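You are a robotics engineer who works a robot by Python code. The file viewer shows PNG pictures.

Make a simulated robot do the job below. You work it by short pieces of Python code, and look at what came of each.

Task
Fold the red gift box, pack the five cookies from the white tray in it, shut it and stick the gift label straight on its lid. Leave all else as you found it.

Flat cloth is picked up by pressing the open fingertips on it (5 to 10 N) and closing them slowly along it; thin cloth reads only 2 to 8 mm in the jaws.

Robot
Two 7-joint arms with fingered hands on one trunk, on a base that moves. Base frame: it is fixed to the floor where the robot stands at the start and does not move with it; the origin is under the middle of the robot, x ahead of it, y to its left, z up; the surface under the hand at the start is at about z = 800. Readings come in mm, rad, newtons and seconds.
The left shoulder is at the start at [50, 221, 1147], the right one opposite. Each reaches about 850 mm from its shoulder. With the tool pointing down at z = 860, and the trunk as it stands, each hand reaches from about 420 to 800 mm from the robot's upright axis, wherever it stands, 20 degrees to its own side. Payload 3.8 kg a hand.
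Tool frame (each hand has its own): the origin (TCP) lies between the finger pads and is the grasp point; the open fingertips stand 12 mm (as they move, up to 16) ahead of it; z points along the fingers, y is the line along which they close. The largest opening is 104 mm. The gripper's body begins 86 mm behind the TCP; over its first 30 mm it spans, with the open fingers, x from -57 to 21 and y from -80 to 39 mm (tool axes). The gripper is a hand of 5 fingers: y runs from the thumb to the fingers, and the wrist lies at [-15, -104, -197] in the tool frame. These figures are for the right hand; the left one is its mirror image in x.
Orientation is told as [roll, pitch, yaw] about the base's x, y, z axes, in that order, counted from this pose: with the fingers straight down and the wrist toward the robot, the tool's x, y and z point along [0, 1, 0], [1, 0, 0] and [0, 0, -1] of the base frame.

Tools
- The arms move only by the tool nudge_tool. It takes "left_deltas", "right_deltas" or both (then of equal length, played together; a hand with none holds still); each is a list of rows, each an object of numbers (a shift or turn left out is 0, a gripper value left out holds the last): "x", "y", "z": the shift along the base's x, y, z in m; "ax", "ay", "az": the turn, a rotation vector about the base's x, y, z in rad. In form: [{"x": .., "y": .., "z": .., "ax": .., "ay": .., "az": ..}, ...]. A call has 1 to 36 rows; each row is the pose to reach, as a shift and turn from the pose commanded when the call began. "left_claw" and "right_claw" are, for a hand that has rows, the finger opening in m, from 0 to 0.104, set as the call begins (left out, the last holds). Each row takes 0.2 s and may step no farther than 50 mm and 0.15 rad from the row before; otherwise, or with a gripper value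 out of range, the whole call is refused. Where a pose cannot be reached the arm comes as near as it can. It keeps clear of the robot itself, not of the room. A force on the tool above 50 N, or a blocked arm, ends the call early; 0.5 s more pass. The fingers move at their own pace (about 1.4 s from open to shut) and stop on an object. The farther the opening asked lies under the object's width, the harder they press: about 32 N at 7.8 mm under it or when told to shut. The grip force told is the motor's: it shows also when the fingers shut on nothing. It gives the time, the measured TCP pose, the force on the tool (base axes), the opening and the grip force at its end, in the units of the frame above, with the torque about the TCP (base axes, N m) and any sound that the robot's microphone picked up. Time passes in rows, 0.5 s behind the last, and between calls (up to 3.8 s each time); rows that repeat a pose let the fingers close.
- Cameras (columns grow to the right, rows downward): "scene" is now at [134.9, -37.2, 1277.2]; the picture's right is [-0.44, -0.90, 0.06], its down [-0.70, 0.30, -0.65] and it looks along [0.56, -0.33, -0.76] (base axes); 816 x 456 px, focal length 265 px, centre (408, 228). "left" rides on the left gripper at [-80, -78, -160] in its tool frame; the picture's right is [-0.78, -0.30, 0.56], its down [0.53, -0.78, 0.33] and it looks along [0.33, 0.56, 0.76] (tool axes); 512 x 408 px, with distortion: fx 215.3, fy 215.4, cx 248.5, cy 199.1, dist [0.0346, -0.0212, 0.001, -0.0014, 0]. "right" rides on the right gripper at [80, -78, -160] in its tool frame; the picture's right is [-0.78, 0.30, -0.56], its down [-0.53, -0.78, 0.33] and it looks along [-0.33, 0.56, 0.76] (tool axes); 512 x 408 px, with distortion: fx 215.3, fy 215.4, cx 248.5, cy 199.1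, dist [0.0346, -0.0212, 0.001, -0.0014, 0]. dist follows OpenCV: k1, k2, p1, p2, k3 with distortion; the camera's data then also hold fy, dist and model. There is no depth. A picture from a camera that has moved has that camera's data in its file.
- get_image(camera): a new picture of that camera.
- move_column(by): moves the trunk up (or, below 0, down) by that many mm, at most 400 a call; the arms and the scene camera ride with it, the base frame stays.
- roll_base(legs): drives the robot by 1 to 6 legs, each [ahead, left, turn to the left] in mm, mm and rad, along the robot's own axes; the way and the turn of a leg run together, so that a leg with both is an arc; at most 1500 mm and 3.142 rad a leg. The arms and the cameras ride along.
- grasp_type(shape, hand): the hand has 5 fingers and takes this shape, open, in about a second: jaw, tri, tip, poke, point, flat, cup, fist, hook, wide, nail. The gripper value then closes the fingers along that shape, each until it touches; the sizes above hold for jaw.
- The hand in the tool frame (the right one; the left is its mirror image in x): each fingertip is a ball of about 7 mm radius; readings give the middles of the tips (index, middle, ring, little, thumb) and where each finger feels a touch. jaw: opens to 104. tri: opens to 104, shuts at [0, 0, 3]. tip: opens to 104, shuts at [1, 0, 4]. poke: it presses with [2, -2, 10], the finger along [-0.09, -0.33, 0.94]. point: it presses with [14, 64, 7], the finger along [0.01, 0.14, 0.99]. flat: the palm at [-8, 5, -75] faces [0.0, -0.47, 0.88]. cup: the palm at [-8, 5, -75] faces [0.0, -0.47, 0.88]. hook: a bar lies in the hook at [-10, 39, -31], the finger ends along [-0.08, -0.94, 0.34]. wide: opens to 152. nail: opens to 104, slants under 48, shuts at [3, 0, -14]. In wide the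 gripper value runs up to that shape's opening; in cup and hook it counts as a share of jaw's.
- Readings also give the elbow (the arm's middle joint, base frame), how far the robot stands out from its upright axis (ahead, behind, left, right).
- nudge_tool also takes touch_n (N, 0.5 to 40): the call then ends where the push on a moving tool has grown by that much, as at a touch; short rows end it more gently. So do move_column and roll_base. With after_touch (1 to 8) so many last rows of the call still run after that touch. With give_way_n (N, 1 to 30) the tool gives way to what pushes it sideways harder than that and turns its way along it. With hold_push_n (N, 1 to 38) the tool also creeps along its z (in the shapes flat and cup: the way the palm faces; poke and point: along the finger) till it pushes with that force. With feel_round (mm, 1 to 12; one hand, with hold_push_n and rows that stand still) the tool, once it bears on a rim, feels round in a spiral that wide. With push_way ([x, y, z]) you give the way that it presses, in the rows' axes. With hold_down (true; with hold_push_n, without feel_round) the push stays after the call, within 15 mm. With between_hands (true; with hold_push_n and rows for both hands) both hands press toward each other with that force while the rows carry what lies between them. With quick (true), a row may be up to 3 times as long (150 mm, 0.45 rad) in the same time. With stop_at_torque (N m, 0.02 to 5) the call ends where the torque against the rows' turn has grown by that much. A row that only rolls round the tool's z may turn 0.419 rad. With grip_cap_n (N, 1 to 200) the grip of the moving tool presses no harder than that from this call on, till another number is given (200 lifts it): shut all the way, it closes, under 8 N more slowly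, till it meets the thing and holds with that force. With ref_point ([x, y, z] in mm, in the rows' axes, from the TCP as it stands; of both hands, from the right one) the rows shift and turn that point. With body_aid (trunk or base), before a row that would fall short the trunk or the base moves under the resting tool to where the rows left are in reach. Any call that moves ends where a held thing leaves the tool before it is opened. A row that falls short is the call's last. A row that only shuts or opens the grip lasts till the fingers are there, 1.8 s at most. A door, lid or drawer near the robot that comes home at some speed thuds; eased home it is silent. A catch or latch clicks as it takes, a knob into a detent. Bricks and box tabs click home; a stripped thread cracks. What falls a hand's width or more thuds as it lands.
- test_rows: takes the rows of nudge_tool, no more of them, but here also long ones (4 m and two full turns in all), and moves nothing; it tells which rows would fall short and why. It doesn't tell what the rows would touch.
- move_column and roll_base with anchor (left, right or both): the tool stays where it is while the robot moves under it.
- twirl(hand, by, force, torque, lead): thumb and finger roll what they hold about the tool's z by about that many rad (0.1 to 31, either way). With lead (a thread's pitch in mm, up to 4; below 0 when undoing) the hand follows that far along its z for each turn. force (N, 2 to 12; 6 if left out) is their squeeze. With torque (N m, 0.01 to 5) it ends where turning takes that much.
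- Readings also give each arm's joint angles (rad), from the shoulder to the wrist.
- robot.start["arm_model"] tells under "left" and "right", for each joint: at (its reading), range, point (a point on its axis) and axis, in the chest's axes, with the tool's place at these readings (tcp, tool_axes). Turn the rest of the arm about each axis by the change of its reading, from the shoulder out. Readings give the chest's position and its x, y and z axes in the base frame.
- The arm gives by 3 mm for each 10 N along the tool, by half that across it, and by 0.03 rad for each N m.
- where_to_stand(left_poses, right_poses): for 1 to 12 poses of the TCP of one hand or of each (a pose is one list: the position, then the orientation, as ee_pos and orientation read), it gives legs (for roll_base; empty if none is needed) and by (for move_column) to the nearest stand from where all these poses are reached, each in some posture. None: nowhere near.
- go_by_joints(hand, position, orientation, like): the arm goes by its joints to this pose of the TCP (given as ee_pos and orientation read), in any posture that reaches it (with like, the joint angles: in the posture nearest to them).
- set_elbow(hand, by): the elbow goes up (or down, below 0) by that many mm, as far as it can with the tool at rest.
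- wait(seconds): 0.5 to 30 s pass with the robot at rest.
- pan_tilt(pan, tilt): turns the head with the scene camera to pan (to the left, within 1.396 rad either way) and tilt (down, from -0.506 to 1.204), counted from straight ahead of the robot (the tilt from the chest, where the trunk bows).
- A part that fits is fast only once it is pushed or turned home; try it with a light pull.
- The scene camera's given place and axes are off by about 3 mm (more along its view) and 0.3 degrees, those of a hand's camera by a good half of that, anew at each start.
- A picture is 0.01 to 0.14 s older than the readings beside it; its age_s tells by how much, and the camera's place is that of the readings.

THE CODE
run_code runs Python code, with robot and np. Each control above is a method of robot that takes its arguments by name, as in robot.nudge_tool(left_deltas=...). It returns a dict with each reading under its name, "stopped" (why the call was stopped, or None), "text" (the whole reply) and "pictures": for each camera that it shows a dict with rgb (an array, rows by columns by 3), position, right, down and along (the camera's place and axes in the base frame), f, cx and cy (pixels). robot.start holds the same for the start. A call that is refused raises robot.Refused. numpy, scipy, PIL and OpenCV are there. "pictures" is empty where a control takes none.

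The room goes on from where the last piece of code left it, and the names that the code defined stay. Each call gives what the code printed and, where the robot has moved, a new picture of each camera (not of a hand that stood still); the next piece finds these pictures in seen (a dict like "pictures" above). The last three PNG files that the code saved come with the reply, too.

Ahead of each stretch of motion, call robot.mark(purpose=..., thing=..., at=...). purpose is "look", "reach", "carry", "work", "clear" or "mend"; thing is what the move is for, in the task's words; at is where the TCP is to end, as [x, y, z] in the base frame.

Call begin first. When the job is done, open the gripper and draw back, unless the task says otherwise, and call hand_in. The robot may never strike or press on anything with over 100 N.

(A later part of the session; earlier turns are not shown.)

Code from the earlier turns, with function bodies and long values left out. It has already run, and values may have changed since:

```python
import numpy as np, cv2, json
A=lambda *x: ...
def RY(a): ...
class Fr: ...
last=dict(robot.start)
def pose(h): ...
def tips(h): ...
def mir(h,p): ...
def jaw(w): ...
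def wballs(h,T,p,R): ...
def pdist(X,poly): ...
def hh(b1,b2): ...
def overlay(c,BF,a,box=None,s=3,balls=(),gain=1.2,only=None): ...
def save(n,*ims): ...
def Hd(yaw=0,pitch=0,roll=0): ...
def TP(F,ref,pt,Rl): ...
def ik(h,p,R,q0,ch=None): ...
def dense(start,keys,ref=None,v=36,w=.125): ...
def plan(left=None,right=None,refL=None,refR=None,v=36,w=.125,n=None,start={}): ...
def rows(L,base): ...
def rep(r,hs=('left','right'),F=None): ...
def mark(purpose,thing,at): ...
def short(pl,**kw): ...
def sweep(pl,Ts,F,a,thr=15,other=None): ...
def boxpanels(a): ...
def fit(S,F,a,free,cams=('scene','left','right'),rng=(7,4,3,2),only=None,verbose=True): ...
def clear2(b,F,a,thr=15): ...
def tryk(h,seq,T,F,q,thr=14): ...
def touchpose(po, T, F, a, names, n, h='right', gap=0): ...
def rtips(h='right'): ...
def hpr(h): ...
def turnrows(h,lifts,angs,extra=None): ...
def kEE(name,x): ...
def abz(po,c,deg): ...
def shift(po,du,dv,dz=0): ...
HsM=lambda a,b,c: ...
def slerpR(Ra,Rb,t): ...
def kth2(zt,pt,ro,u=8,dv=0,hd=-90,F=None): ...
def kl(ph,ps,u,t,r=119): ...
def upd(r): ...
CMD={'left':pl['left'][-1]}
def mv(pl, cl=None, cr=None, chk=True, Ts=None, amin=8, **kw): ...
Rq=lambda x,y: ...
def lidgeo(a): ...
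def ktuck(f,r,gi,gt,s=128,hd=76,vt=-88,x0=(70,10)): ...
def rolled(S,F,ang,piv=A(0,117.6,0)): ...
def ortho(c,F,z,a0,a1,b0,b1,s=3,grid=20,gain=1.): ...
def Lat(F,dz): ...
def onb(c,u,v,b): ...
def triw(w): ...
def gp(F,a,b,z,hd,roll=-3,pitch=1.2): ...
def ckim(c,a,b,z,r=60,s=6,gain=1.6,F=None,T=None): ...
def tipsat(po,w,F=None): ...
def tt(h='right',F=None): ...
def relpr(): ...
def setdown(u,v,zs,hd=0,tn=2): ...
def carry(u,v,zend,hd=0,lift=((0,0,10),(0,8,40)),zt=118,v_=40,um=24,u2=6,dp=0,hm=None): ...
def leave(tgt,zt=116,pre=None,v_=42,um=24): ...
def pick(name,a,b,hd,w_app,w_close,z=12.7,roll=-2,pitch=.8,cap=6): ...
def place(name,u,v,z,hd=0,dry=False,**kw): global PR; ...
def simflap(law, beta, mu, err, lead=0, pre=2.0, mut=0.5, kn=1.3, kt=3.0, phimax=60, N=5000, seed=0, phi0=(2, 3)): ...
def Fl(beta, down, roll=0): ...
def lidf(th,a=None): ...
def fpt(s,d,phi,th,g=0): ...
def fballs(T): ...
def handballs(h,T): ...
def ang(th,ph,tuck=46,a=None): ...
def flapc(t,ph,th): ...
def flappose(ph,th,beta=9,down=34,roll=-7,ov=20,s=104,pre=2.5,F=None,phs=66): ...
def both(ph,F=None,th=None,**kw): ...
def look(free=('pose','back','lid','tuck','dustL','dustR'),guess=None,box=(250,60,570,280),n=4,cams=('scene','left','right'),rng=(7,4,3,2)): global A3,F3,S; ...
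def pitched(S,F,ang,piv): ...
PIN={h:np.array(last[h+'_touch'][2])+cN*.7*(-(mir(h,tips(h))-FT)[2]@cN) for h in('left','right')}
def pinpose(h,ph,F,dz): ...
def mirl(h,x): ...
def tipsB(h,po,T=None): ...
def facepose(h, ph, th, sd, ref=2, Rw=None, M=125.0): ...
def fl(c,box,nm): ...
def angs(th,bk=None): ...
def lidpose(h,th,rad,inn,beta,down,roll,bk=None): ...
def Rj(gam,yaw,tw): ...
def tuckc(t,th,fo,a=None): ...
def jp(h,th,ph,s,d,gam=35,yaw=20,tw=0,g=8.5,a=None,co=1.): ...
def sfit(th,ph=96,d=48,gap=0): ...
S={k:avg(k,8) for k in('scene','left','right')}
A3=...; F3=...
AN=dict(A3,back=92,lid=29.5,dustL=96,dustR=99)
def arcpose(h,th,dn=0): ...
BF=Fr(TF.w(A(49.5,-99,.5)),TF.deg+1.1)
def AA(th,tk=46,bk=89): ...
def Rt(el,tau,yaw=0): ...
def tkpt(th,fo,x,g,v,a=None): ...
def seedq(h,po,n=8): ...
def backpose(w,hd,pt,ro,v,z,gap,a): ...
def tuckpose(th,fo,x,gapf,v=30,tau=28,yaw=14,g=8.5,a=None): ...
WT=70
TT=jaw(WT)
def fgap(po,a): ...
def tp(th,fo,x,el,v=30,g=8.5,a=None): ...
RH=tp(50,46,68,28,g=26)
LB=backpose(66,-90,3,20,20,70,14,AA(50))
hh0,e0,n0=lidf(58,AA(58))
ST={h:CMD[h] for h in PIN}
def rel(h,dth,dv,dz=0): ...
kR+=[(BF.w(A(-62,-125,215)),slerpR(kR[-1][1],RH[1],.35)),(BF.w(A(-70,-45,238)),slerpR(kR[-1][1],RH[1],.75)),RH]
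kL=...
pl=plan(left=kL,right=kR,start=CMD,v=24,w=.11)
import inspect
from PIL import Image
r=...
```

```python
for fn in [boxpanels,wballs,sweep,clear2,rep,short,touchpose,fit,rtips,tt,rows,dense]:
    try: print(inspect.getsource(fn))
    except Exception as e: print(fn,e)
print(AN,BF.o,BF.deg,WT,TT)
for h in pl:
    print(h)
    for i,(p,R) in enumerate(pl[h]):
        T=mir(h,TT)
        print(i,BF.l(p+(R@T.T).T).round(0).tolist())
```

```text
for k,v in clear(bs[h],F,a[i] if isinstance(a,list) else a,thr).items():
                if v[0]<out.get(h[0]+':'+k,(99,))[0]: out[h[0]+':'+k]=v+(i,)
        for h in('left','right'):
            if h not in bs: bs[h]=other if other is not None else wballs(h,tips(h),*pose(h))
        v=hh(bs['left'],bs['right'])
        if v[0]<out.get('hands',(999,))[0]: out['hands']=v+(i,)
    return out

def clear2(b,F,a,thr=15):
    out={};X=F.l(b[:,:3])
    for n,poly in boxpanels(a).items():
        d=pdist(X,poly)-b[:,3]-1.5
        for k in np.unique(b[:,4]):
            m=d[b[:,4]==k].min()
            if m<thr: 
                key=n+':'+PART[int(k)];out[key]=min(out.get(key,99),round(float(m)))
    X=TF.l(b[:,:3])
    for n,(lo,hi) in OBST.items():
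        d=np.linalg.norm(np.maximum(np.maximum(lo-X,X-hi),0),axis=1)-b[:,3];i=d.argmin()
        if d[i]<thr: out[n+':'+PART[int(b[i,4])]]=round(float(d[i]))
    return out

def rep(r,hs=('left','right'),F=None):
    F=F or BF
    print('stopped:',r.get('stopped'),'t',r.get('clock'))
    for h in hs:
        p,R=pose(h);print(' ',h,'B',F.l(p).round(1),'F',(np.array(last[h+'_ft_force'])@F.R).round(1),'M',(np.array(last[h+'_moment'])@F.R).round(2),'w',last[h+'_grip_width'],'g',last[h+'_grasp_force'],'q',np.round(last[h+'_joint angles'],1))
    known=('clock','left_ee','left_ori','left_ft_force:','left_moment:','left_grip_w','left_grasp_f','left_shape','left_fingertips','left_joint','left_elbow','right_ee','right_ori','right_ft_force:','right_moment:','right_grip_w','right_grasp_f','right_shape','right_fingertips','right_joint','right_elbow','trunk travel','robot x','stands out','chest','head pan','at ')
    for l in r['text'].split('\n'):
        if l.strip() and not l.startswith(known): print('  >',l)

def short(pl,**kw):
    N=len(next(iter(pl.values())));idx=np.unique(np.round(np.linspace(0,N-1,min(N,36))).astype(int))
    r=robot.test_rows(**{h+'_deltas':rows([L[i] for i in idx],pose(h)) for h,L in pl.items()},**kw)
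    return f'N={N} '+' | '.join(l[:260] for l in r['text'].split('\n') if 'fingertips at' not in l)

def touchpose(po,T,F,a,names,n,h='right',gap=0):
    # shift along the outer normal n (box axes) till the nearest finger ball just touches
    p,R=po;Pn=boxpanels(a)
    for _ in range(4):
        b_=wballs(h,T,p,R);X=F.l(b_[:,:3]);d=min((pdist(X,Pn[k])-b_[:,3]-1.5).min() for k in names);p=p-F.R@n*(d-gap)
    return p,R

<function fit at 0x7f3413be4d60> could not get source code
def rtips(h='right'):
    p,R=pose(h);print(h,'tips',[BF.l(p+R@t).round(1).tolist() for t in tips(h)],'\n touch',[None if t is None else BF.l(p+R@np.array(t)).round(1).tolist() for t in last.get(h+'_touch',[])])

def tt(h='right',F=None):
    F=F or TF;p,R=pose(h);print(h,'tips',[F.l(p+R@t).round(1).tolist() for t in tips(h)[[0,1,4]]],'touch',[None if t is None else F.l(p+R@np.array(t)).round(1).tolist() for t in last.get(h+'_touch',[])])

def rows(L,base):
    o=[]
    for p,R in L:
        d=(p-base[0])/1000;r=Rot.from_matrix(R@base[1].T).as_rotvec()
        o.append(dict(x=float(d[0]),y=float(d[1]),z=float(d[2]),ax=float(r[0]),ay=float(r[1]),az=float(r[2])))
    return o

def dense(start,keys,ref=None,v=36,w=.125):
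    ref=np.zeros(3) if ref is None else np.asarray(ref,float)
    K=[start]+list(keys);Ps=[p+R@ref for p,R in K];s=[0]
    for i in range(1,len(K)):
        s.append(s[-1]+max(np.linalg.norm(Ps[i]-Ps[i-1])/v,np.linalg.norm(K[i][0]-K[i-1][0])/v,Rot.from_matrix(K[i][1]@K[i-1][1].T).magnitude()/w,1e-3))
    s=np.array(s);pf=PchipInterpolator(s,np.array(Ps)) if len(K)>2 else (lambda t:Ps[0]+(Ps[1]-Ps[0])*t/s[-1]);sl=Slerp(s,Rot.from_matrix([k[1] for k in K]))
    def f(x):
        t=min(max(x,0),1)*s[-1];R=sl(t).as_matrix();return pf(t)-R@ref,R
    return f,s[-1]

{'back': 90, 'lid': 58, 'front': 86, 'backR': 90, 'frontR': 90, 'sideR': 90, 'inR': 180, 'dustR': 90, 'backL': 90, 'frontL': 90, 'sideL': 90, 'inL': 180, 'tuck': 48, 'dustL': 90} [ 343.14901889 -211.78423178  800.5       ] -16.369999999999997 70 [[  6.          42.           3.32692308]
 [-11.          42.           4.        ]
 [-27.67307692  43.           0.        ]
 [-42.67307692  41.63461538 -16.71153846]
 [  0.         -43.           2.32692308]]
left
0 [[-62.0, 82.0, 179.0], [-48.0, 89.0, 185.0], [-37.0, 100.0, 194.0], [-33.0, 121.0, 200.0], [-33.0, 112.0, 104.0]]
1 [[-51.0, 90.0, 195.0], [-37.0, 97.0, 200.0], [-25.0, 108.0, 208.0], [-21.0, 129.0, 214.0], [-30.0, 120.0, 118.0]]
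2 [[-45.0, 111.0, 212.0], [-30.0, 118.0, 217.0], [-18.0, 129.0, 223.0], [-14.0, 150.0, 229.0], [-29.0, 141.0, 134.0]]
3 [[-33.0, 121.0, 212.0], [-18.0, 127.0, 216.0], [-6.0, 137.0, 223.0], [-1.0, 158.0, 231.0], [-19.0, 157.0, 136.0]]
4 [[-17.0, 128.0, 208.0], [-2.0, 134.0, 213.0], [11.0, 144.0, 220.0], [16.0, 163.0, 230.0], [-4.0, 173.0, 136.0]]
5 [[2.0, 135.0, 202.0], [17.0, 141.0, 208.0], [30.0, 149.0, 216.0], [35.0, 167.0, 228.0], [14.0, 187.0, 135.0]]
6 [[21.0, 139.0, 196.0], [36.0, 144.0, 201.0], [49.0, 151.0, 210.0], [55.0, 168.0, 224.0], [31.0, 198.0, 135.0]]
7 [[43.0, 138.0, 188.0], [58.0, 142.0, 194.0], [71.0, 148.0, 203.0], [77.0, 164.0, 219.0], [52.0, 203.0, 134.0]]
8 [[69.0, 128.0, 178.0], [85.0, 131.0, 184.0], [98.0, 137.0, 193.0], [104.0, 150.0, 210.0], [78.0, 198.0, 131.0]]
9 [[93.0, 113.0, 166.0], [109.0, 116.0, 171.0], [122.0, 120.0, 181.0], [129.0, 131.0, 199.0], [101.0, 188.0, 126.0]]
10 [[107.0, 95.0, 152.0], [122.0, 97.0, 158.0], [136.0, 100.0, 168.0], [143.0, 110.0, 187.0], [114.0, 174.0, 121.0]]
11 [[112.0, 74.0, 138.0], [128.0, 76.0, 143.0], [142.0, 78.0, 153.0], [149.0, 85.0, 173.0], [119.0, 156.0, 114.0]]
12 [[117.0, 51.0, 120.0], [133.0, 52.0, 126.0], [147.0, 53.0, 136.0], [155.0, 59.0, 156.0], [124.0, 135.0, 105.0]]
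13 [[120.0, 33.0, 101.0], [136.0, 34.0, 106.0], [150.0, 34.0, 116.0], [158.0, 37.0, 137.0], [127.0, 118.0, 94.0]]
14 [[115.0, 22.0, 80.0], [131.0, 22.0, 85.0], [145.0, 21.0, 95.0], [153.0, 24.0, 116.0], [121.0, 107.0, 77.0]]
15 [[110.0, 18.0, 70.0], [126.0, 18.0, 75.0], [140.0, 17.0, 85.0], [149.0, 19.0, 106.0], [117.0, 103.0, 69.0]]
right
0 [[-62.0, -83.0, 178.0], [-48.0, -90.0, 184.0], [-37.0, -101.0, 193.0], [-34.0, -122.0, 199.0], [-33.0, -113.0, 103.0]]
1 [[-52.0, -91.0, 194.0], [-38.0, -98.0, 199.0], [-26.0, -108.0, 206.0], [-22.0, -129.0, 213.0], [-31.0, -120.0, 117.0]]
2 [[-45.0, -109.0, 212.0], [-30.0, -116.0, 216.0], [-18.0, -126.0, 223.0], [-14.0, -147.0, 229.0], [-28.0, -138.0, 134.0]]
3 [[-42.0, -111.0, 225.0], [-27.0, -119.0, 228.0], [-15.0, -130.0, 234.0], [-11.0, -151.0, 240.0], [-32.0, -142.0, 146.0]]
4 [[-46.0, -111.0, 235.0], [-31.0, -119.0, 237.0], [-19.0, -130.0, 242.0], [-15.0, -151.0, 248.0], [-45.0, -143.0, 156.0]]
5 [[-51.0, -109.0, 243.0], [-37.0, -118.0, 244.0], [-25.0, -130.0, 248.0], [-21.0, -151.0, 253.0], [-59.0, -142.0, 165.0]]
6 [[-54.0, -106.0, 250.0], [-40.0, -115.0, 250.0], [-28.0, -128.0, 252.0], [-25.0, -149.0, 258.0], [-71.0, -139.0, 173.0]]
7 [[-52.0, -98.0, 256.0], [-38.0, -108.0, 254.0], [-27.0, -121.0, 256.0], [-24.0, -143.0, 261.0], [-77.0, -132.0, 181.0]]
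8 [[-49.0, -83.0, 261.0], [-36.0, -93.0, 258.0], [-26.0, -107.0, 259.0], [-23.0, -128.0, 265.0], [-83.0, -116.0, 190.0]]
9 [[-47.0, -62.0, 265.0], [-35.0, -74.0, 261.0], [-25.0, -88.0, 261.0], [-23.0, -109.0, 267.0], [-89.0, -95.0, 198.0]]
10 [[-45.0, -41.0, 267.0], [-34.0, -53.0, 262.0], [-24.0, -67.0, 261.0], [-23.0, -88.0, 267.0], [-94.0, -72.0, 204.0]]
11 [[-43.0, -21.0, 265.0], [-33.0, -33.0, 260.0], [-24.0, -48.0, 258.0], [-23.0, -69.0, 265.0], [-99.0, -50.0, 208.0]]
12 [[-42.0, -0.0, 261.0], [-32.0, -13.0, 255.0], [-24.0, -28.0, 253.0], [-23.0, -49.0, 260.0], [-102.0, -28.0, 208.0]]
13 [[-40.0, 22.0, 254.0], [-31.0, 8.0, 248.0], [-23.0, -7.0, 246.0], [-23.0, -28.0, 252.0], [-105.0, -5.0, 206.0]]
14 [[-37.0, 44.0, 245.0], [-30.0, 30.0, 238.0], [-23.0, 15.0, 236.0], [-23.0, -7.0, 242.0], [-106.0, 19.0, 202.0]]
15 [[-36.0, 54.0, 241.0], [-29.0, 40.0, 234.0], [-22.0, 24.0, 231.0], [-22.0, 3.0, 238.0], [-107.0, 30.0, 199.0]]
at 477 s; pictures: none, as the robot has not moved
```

```python
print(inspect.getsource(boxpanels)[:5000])
for th in (30,35,40,45,50,58):
    P=boxpanels(AA(th));print(th,np.round(P['dustR'][:,[0,2]]).tolist(),np.round(P['tuck'][:,[0,2]]).tolist()[:6])
```

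```text
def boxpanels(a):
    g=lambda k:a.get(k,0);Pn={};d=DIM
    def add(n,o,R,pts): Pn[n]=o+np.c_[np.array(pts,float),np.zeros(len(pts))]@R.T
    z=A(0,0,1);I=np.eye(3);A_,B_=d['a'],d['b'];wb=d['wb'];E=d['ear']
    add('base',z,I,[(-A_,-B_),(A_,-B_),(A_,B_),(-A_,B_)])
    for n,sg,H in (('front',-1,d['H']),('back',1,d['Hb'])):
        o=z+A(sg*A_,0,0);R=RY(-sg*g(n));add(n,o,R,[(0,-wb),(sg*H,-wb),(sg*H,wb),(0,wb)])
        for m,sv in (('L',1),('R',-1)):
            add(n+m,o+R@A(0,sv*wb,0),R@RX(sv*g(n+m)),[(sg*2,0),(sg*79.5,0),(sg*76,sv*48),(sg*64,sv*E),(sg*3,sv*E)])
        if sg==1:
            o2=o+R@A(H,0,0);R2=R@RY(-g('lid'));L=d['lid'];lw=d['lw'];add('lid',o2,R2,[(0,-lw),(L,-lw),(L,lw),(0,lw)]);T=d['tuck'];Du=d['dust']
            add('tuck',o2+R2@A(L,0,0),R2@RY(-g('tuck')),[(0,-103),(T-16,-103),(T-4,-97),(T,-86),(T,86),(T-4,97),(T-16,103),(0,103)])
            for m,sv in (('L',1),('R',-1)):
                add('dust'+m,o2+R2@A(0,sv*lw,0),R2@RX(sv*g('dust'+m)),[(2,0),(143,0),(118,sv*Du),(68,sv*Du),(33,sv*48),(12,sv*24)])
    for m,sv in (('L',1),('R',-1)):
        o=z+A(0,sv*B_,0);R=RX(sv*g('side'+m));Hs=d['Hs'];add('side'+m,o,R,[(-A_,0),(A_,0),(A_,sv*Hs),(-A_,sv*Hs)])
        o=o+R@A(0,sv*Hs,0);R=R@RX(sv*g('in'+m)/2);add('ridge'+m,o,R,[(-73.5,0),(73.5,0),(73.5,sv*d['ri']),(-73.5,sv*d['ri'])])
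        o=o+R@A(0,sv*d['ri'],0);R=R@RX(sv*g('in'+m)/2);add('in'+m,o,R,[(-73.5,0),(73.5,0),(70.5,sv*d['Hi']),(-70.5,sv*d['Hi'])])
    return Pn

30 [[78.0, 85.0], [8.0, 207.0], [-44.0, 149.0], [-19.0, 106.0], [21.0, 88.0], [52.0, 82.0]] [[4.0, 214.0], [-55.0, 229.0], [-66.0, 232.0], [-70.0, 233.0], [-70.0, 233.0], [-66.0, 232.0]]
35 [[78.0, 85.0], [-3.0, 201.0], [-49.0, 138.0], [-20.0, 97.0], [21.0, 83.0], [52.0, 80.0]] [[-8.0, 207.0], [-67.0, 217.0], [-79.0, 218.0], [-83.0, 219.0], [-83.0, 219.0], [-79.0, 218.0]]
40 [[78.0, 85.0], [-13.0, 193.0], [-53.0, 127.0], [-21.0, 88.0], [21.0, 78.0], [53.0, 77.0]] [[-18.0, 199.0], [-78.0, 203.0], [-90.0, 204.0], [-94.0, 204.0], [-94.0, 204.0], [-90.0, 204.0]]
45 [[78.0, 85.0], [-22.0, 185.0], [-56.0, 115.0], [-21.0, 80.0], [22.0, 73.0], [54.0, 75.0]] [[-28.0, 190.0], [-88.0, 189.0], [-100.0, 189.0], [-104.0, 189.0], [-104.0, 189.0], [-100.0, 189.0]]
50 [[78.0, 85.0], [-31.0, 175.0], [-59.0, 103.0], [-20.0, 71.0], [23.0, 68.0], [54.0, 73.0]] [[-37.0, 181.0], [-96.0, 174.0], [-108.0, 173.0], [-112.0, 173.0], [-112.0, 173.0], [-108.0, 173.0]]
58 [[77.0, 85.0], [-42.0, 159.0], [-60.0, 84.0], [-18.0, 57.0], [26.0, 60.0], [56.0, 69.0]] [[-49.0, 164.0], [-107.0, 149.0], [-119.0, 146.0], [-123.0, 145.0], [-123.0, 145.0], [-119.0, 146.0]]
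at 477 s; pictures: none, as the robot has not moved
```

```python
kR2=list(kR)
kR2[2]=(kR[2][0]+A(0,0,16),kR[2][1]); kR2[3]=(kR[3][0]+A(0,0,13),kR[3][1]); kR2[4]=(kR[4][0]+A(0,0,3),kR[4][1])
pl=plan(left=kL,right=kR2,start=CMD)
print(short(pl))
for th in (42,47,53): print(th,sweep({h:pl[h][3:] for h in pl},{'left':mir('left',TT),'right':TT},BF,AA(th),thr=14))
print([BF.l(p+R@TT[4]).round(0).tolist() for p,R in pl['right']])
```

```text
N=14 every row is in reach
42 {'l:lid': (-8, 'l2', 10), 'l:tuck': (11, 'r2', 0), 'hands': (83, 'cam', 'i2', 10), 'r:tuck': (1, 't2', 10), 'l:back': (-3, 'l2', 10)}
47 {'hands': (83, 'cam', 'i2', 10), 'l:back': (-3, 'l2', 10), 'l:lid': (-8, 'l2', 10), 'r:tuck': (11, 't2', 10)}
53 {'hands': (83, 'cam', 'i2', 10), 'l:back': (-3, 'l2', 10), 'l:lid': (-7, 'l2', 10)}
[[-33.0, -112.0, 103.0], [-31.0, -122.0, 119.0], [-29.0, -142.0, 141.0], [-39.0, -143.0, 158.0], [-54.0, -143.0, 174.0], [-68.0, -140.0, 186.0], [-76.0, -134.0, 195.0], [-82.0, -120.0, 204.0], [-88.0, -98.0, 211.0], [-94.0, -74.0, 217.0], [-99.0, -48.0, 221.0], [-103.0, -19.0, 217.0], [-106.0, 15.0, 207.0], [-107.0, 30.0, 202.0]]
at 477 s; pictures: scene
```

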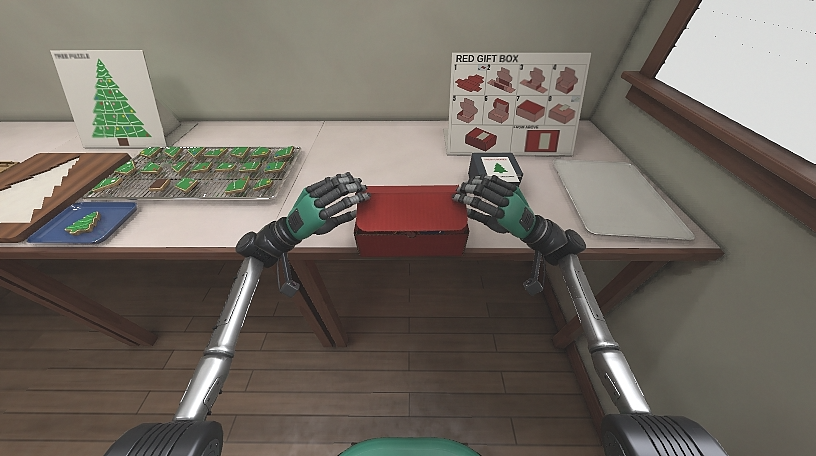

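```python
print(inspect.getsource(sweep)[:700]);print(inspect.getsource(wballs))
for th in (42,47,53): print(th,sweep({h:pl[h][3:] for h in pl},{'left':TT,'right':TT},BF,AA(th),thr=16))
print(len(pl['left']))
```

```text
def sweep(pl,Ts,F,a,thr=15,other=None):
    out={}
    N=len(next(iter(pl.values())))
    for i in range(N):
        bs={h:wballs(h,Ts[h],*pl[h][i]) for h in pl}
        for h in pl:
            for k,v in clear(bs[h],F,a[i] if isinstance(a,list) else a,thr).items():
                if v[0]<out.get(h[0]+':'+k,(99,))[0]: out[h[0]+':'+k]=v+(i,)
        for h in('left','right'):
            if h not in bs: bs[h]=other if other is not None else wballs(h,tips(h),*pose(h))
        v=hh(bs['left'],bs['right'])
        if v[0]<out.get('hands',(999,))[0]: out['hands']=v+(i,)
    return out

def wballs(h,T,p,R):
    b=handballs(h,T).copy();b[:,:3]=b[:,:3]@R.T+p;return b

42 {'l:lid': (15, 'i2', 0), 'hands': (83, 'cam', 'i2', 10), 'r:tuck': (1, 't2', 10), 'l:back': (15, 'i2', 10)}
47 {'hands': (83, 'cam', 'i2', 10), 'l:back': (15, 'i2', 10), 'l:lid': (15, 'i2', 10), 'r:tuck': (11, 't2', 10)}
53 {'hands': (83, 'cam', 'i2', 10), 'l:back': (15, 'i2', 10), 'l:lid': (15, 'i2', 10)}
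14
at 477 s; pictures: none, as the robot has not moved
```

```python
mark('reach','tuck flap of the red gift box',pl['right'][-1][0])
r=mv(pl,cl=70,cr=70)
look(free=('pose','back','lid','tuck'),guess=AA(50))
print(F3.o,F3.deg,BF.l(F3.o),A3)
```

```text
stopped: None t 480.6
  left B [115.5  61.4  75. ] F [0.5 0.2 0.2] M [-0.   -0.03  0.02] w 68.2 g 0.0 q [ 1.3  0.1 -0.7  0.6  1.4 -1.2 -1.5]
  right B [-73.9  37.8 226.8] F [-0.8  0.1  0.7] M [ 0.01 -0.03 -0.02] w 68.7 g 0.0 q [ 0.7  0.4 -0.6  2.2  0.5 -1.1  0.8]
  > left joints allow a turn about the tool's z of: [0.0, -1.396]
  > right joints allow a turn about the tool's z of: [1.222, -3.665]
  > stops so far: 1
  off left [0.3 1.3 1.8] 0.3
  off right [-3.1 -0.2  2.5] 0.2
fit: table [ 53.3 -97.1   0.5] yaw 1.02 {'back': '91.7±0.6', 'lid': '47.0±0.8', 'tuck': '73.7±2.9'} {'scene': 203, 'left': 31, 'right': 41} med 0.31
[ 347.33276394 -211.06716581  800.5       ] -16.45059156496598 [3.8120458  1.86714035 0.        ] {'back': np.float64(91.71602491680606), 'lid': np.float64(46.95916006463439), 'front': 86, 'backR': 90, 'frontR': 90, 'sideR': 90, 'inR': 180, 'dustR': 90, 'backL': 90, 'frontL': 90, 'sideL': 90, 'inL': 180, 'tuck': np.float64(73.68745614917742), 'dustL': 90}
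at 481 s; pictures: scene, right, left, t1.png, t2.png
```

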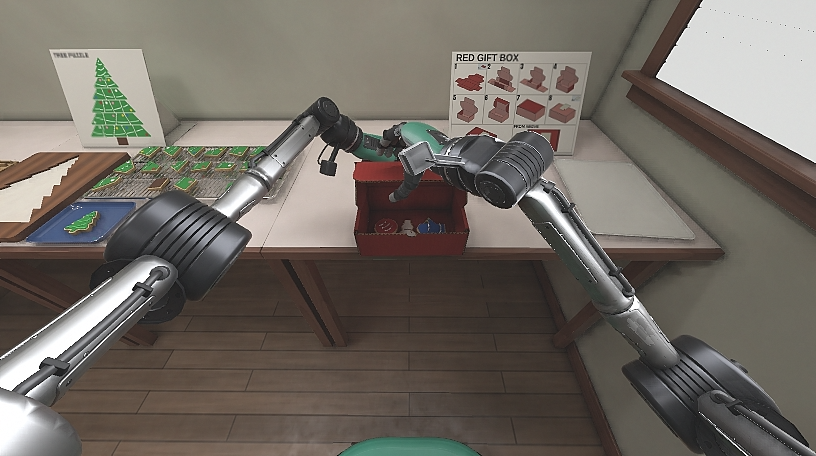

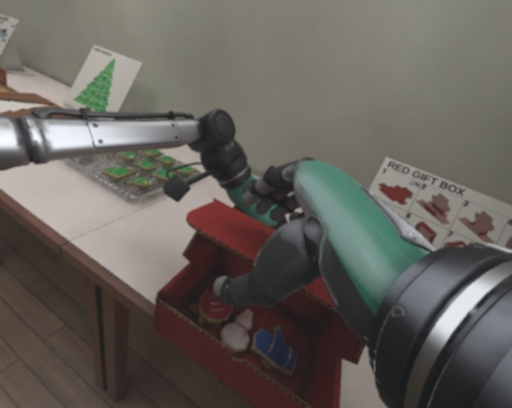

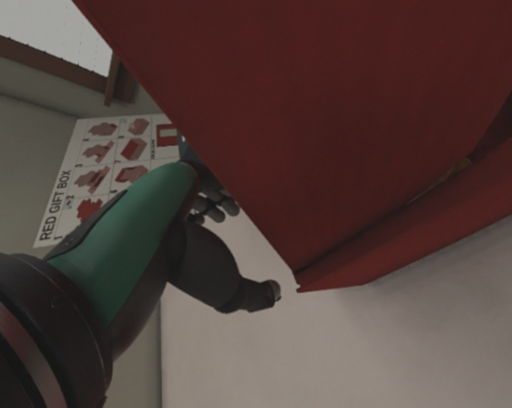

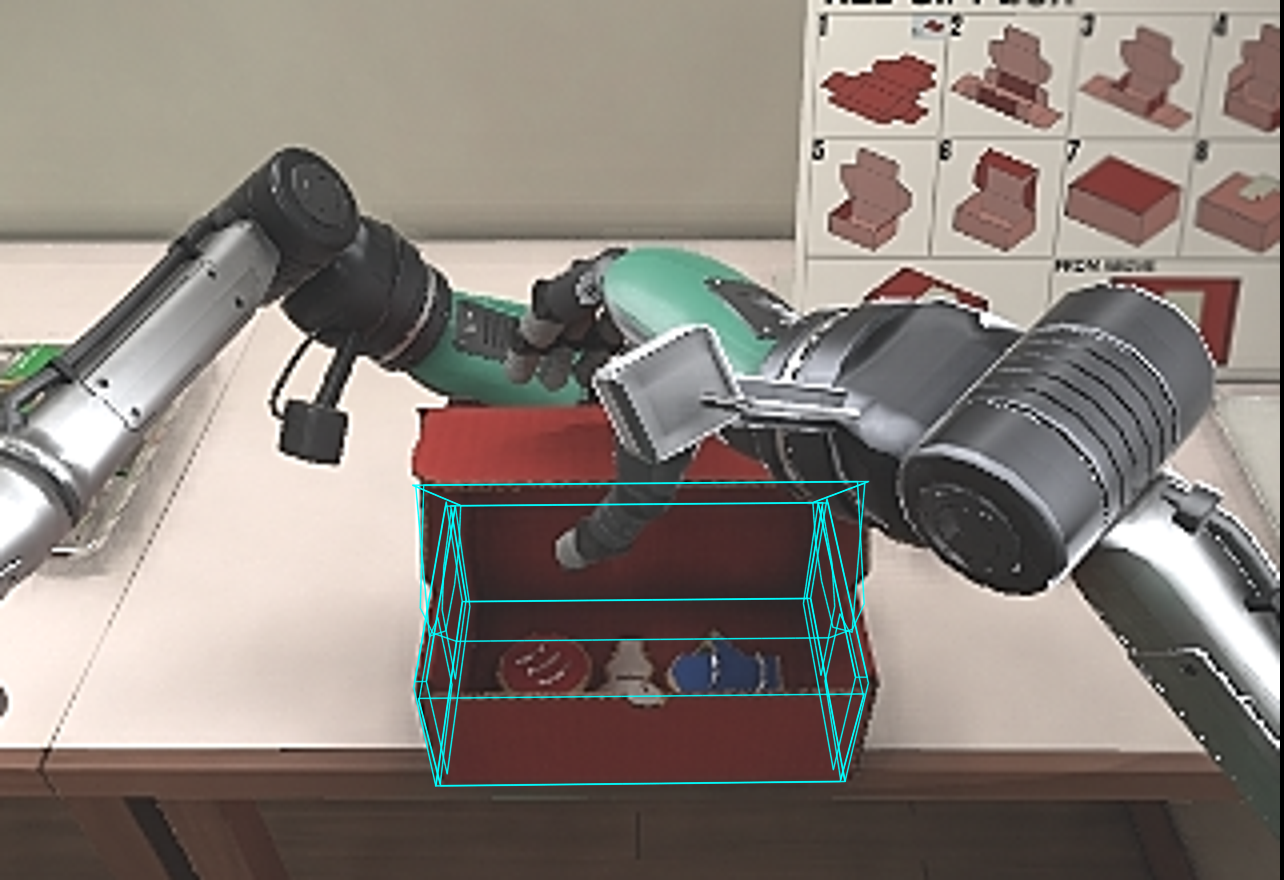

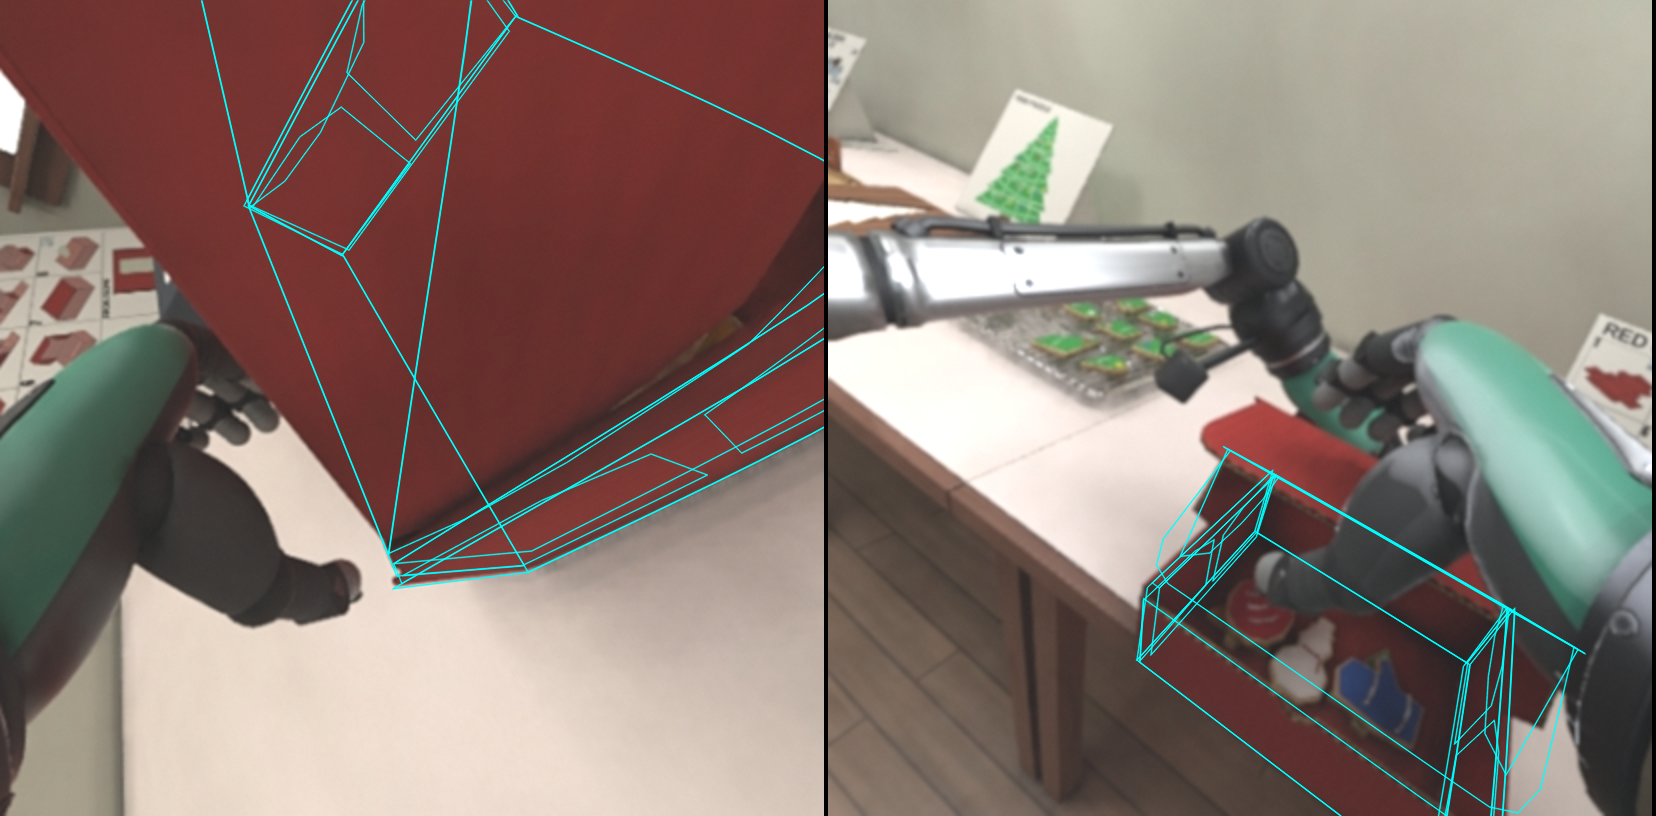

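```python
look(free=('pose','back','lid','tuck','dustL','dustR'),guess=dict(AA(34,tk=50),dustL=85,dustR=85),rng=(9,6,4,3,2))
print(F3.o,F3.deg,BF.l(F3.o),A3)
```

```text
fit: table [ 51.5 -98.7   0.5] yaw 2.95 {'back': '89.8±0.5', 'lid': '34.6±0.6', 'tuck': '46.8±0.4', 'dustL': '86.6±0.4', 'dustR': '84.5±1.2'} {'scene': 234, 'left': 54, 'right': 79} med 0.36
[ 345.11947565 -212.09411673  800.5       ] -14.521343909912025 [1.97791544 0.25802907 0.        ] {'back': np.float64(89.81421546935323), 'lid': np.float64(34.62000038846679), 'front': 86, 'backR': 90, 'frontR': 90, 'sideR': 90, 'inR': 180, 'dustR': np.float64(84.47748244061171), 'backL': 90, 'frontL': 90, 'sideL': 90, 'inL': 180, 'tuck': np.float64(46.8490605510162), 'dustL': np.float64(86.6077271914127)}
at 481 s; pictures: t1.png, t2.png
```

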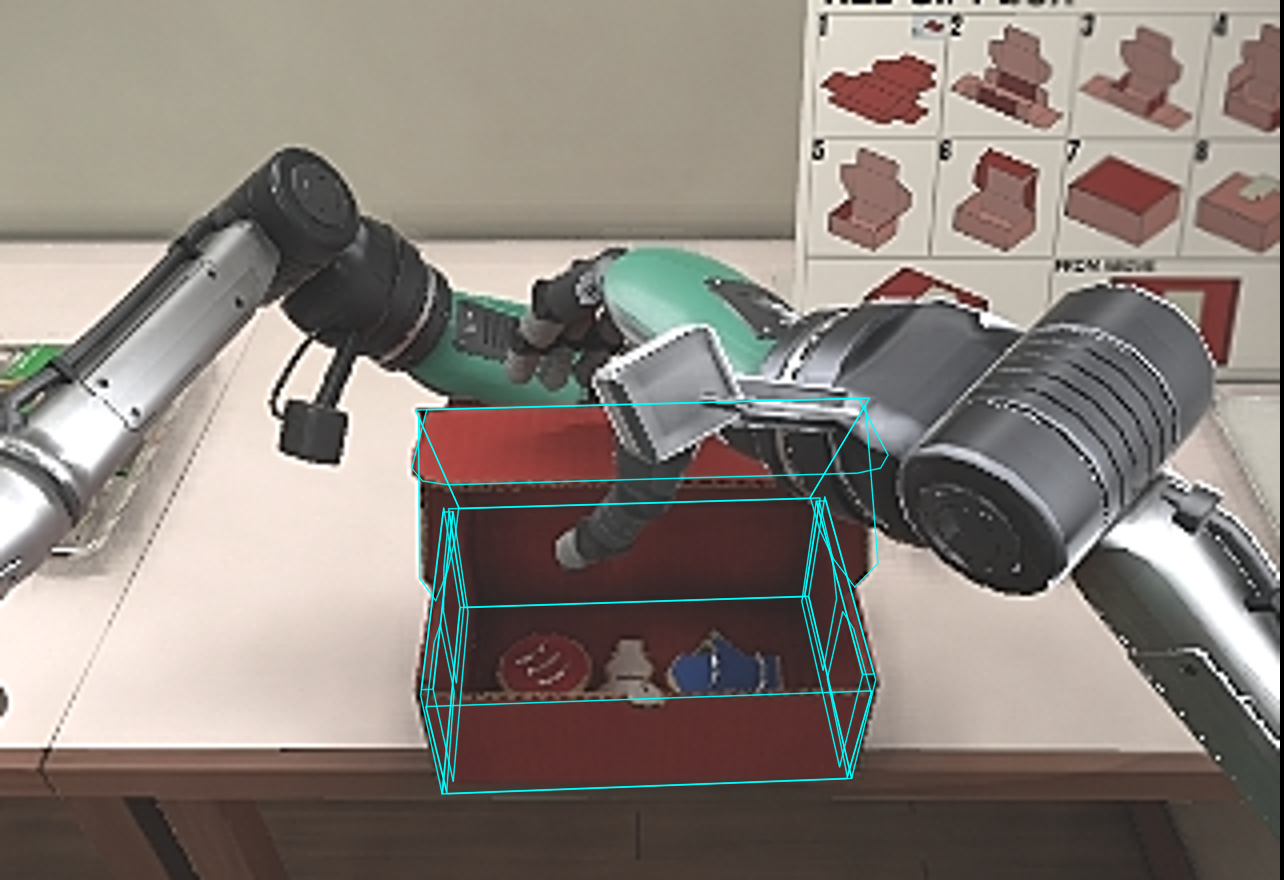

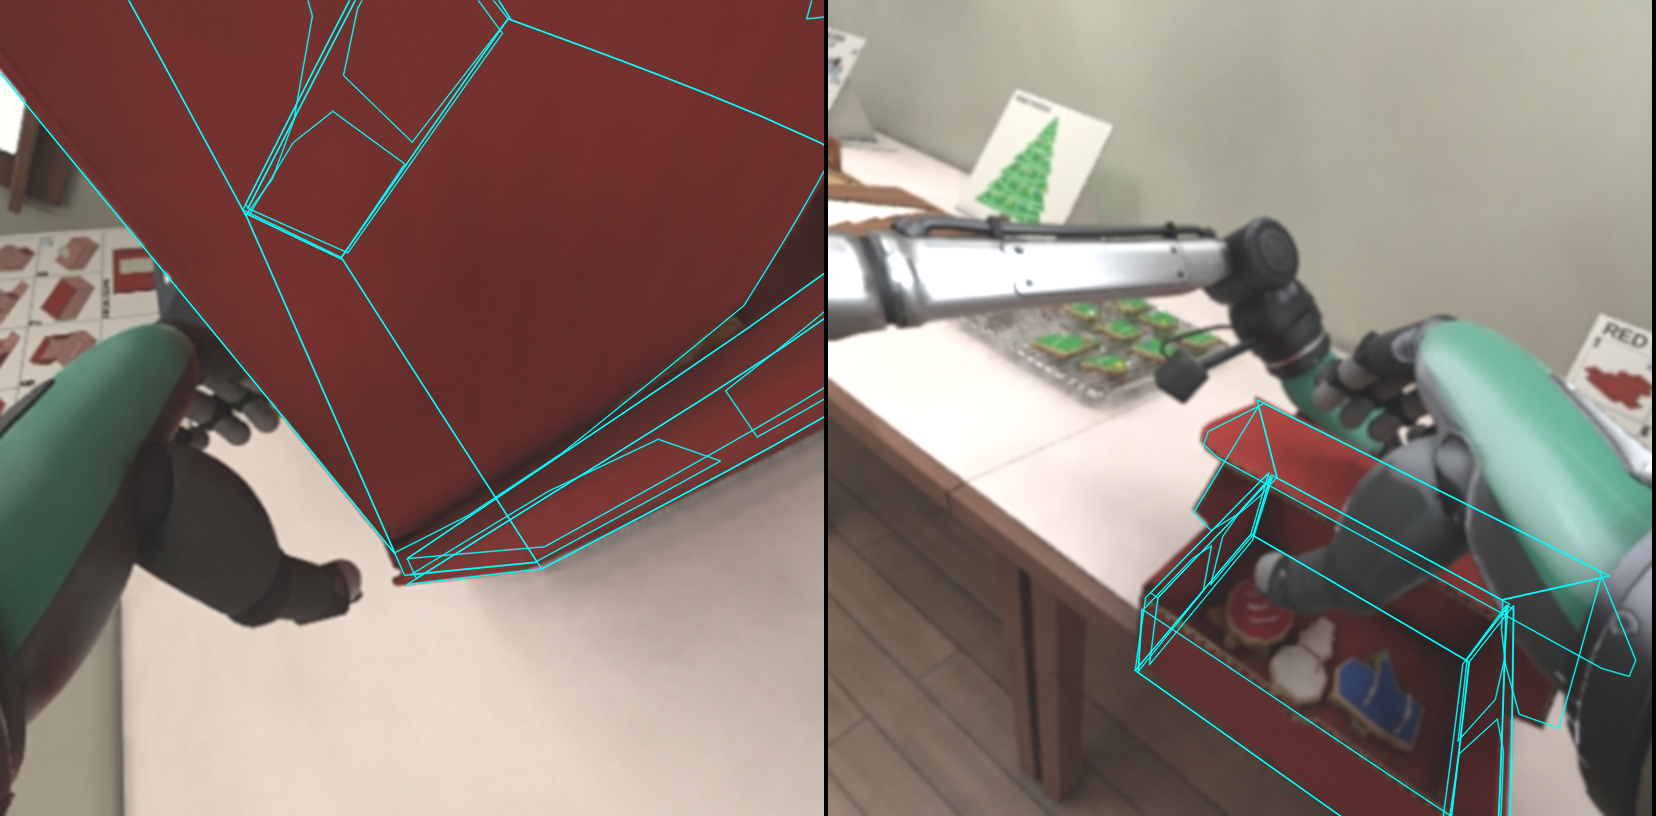

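```python
rtips('right');rtips('left')
for F0 in (BF,Fr(A(347.3,-211.1,800.5),-16.45)):
    F3,A3=fit(S,F0,dict(AA(35,tk=47),dustL=86,dustR=86),['pose','back','lid','tuck','dustL','dustR'],('scene','left','right'),(3,2,2,1.5))
    print(BF.l(F3.o),F3.deg-BF.deg)
print(clear2(wballs('right',tips('right'),*pose('right')),F3,A3,25))
print(clear2(wballs('left',mir('left',tips('left')),*pose('left')),F3,A3,25))
save('t1.png',overlay(S['scene'],F3,A3,(330,130,500,270),7))
im=Image.fromarray(np.clip(S['right']['rgb'].astype(float)*1.6,0,255).astype('uint8')).crop((130,150,430,408)).resize((1200,1032),Image.LANCZOS);im.save('t2.png')
im=Image.fromarray(np.clip(S['scene']['rgb'].astype(float)*1.4,0,255).astype('uint8')).crop((330,130,500,270)).resize((1190,980),Image.LANCZOS);im.save('t3.png')
```

```text
right tips [[-39.0, 53.5, 245.9], [-31.6, 40.1, 240.0], [-26.4, 24.0, 235.9], [-23.2, 6.4, 240.6], [-110.3, 30.3, 204.8]] 
 touch [None, None, None, None, None]
left tips [[111.0, 19.3, 71.3], [127.0, 19.1, 76.9], [140.7, 19.6, 85.8], [150.3, 18.7, 103.8], [117.0, 103.7, 70.9]] 
 touch [None, None, None, None, None]
fit: table [ 52.6 -98.3   0.5] yaw 2.07 {'back': '91.8±0.4', 'lid': '32.4±0.5', 'tuck': '47.3±0.4', 'dustL': '87.0±0.4', 'dustR': '83.9±1.1'} {'scene': 233, 'left': 43, 'right': 82} med 0.23
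[3.10280646 0.64588459 0.        ] 0.9697733534765227
fit: table [ 55.2 -97.2   0.5] yaw 0.86 {'back': '90.0±0.8', 'lid': '35.5±1.1', 'tuck': '46.3±0.5', 'dustL': '86.6±0.4', 'dustR': '82.0±1.1'} {'scene': 227, 'left': 30, 'right': 85} med 0.21
[5.6846958  1.72937854 0.        ] -0.23551740770855645
{'tuck:m2': 21, 'tuck:r2': 18, 'tuck:l2': 23, 'tuck:t2': 24}
{'back:i1': 17, 'back:i2': 12, 'back:t2': 17, 'backL:t2': 19, 'lid:i1': 14, 'lid:i2': 12, 'lid:palm': 21, 'lid:t1': 21, 'lid:t2': 17, 'lid:cam': 20, 'tuck:cam': 25, 'dustL:t1': 21, 'dustL:t2': 17, 'dustL:cam': 17, 'sideL:t2': 19, 'ridgeL:t2': 20, 'inL:t2': 20}
at 481 s; pictures: t1.png, t2.png, t3.png
```

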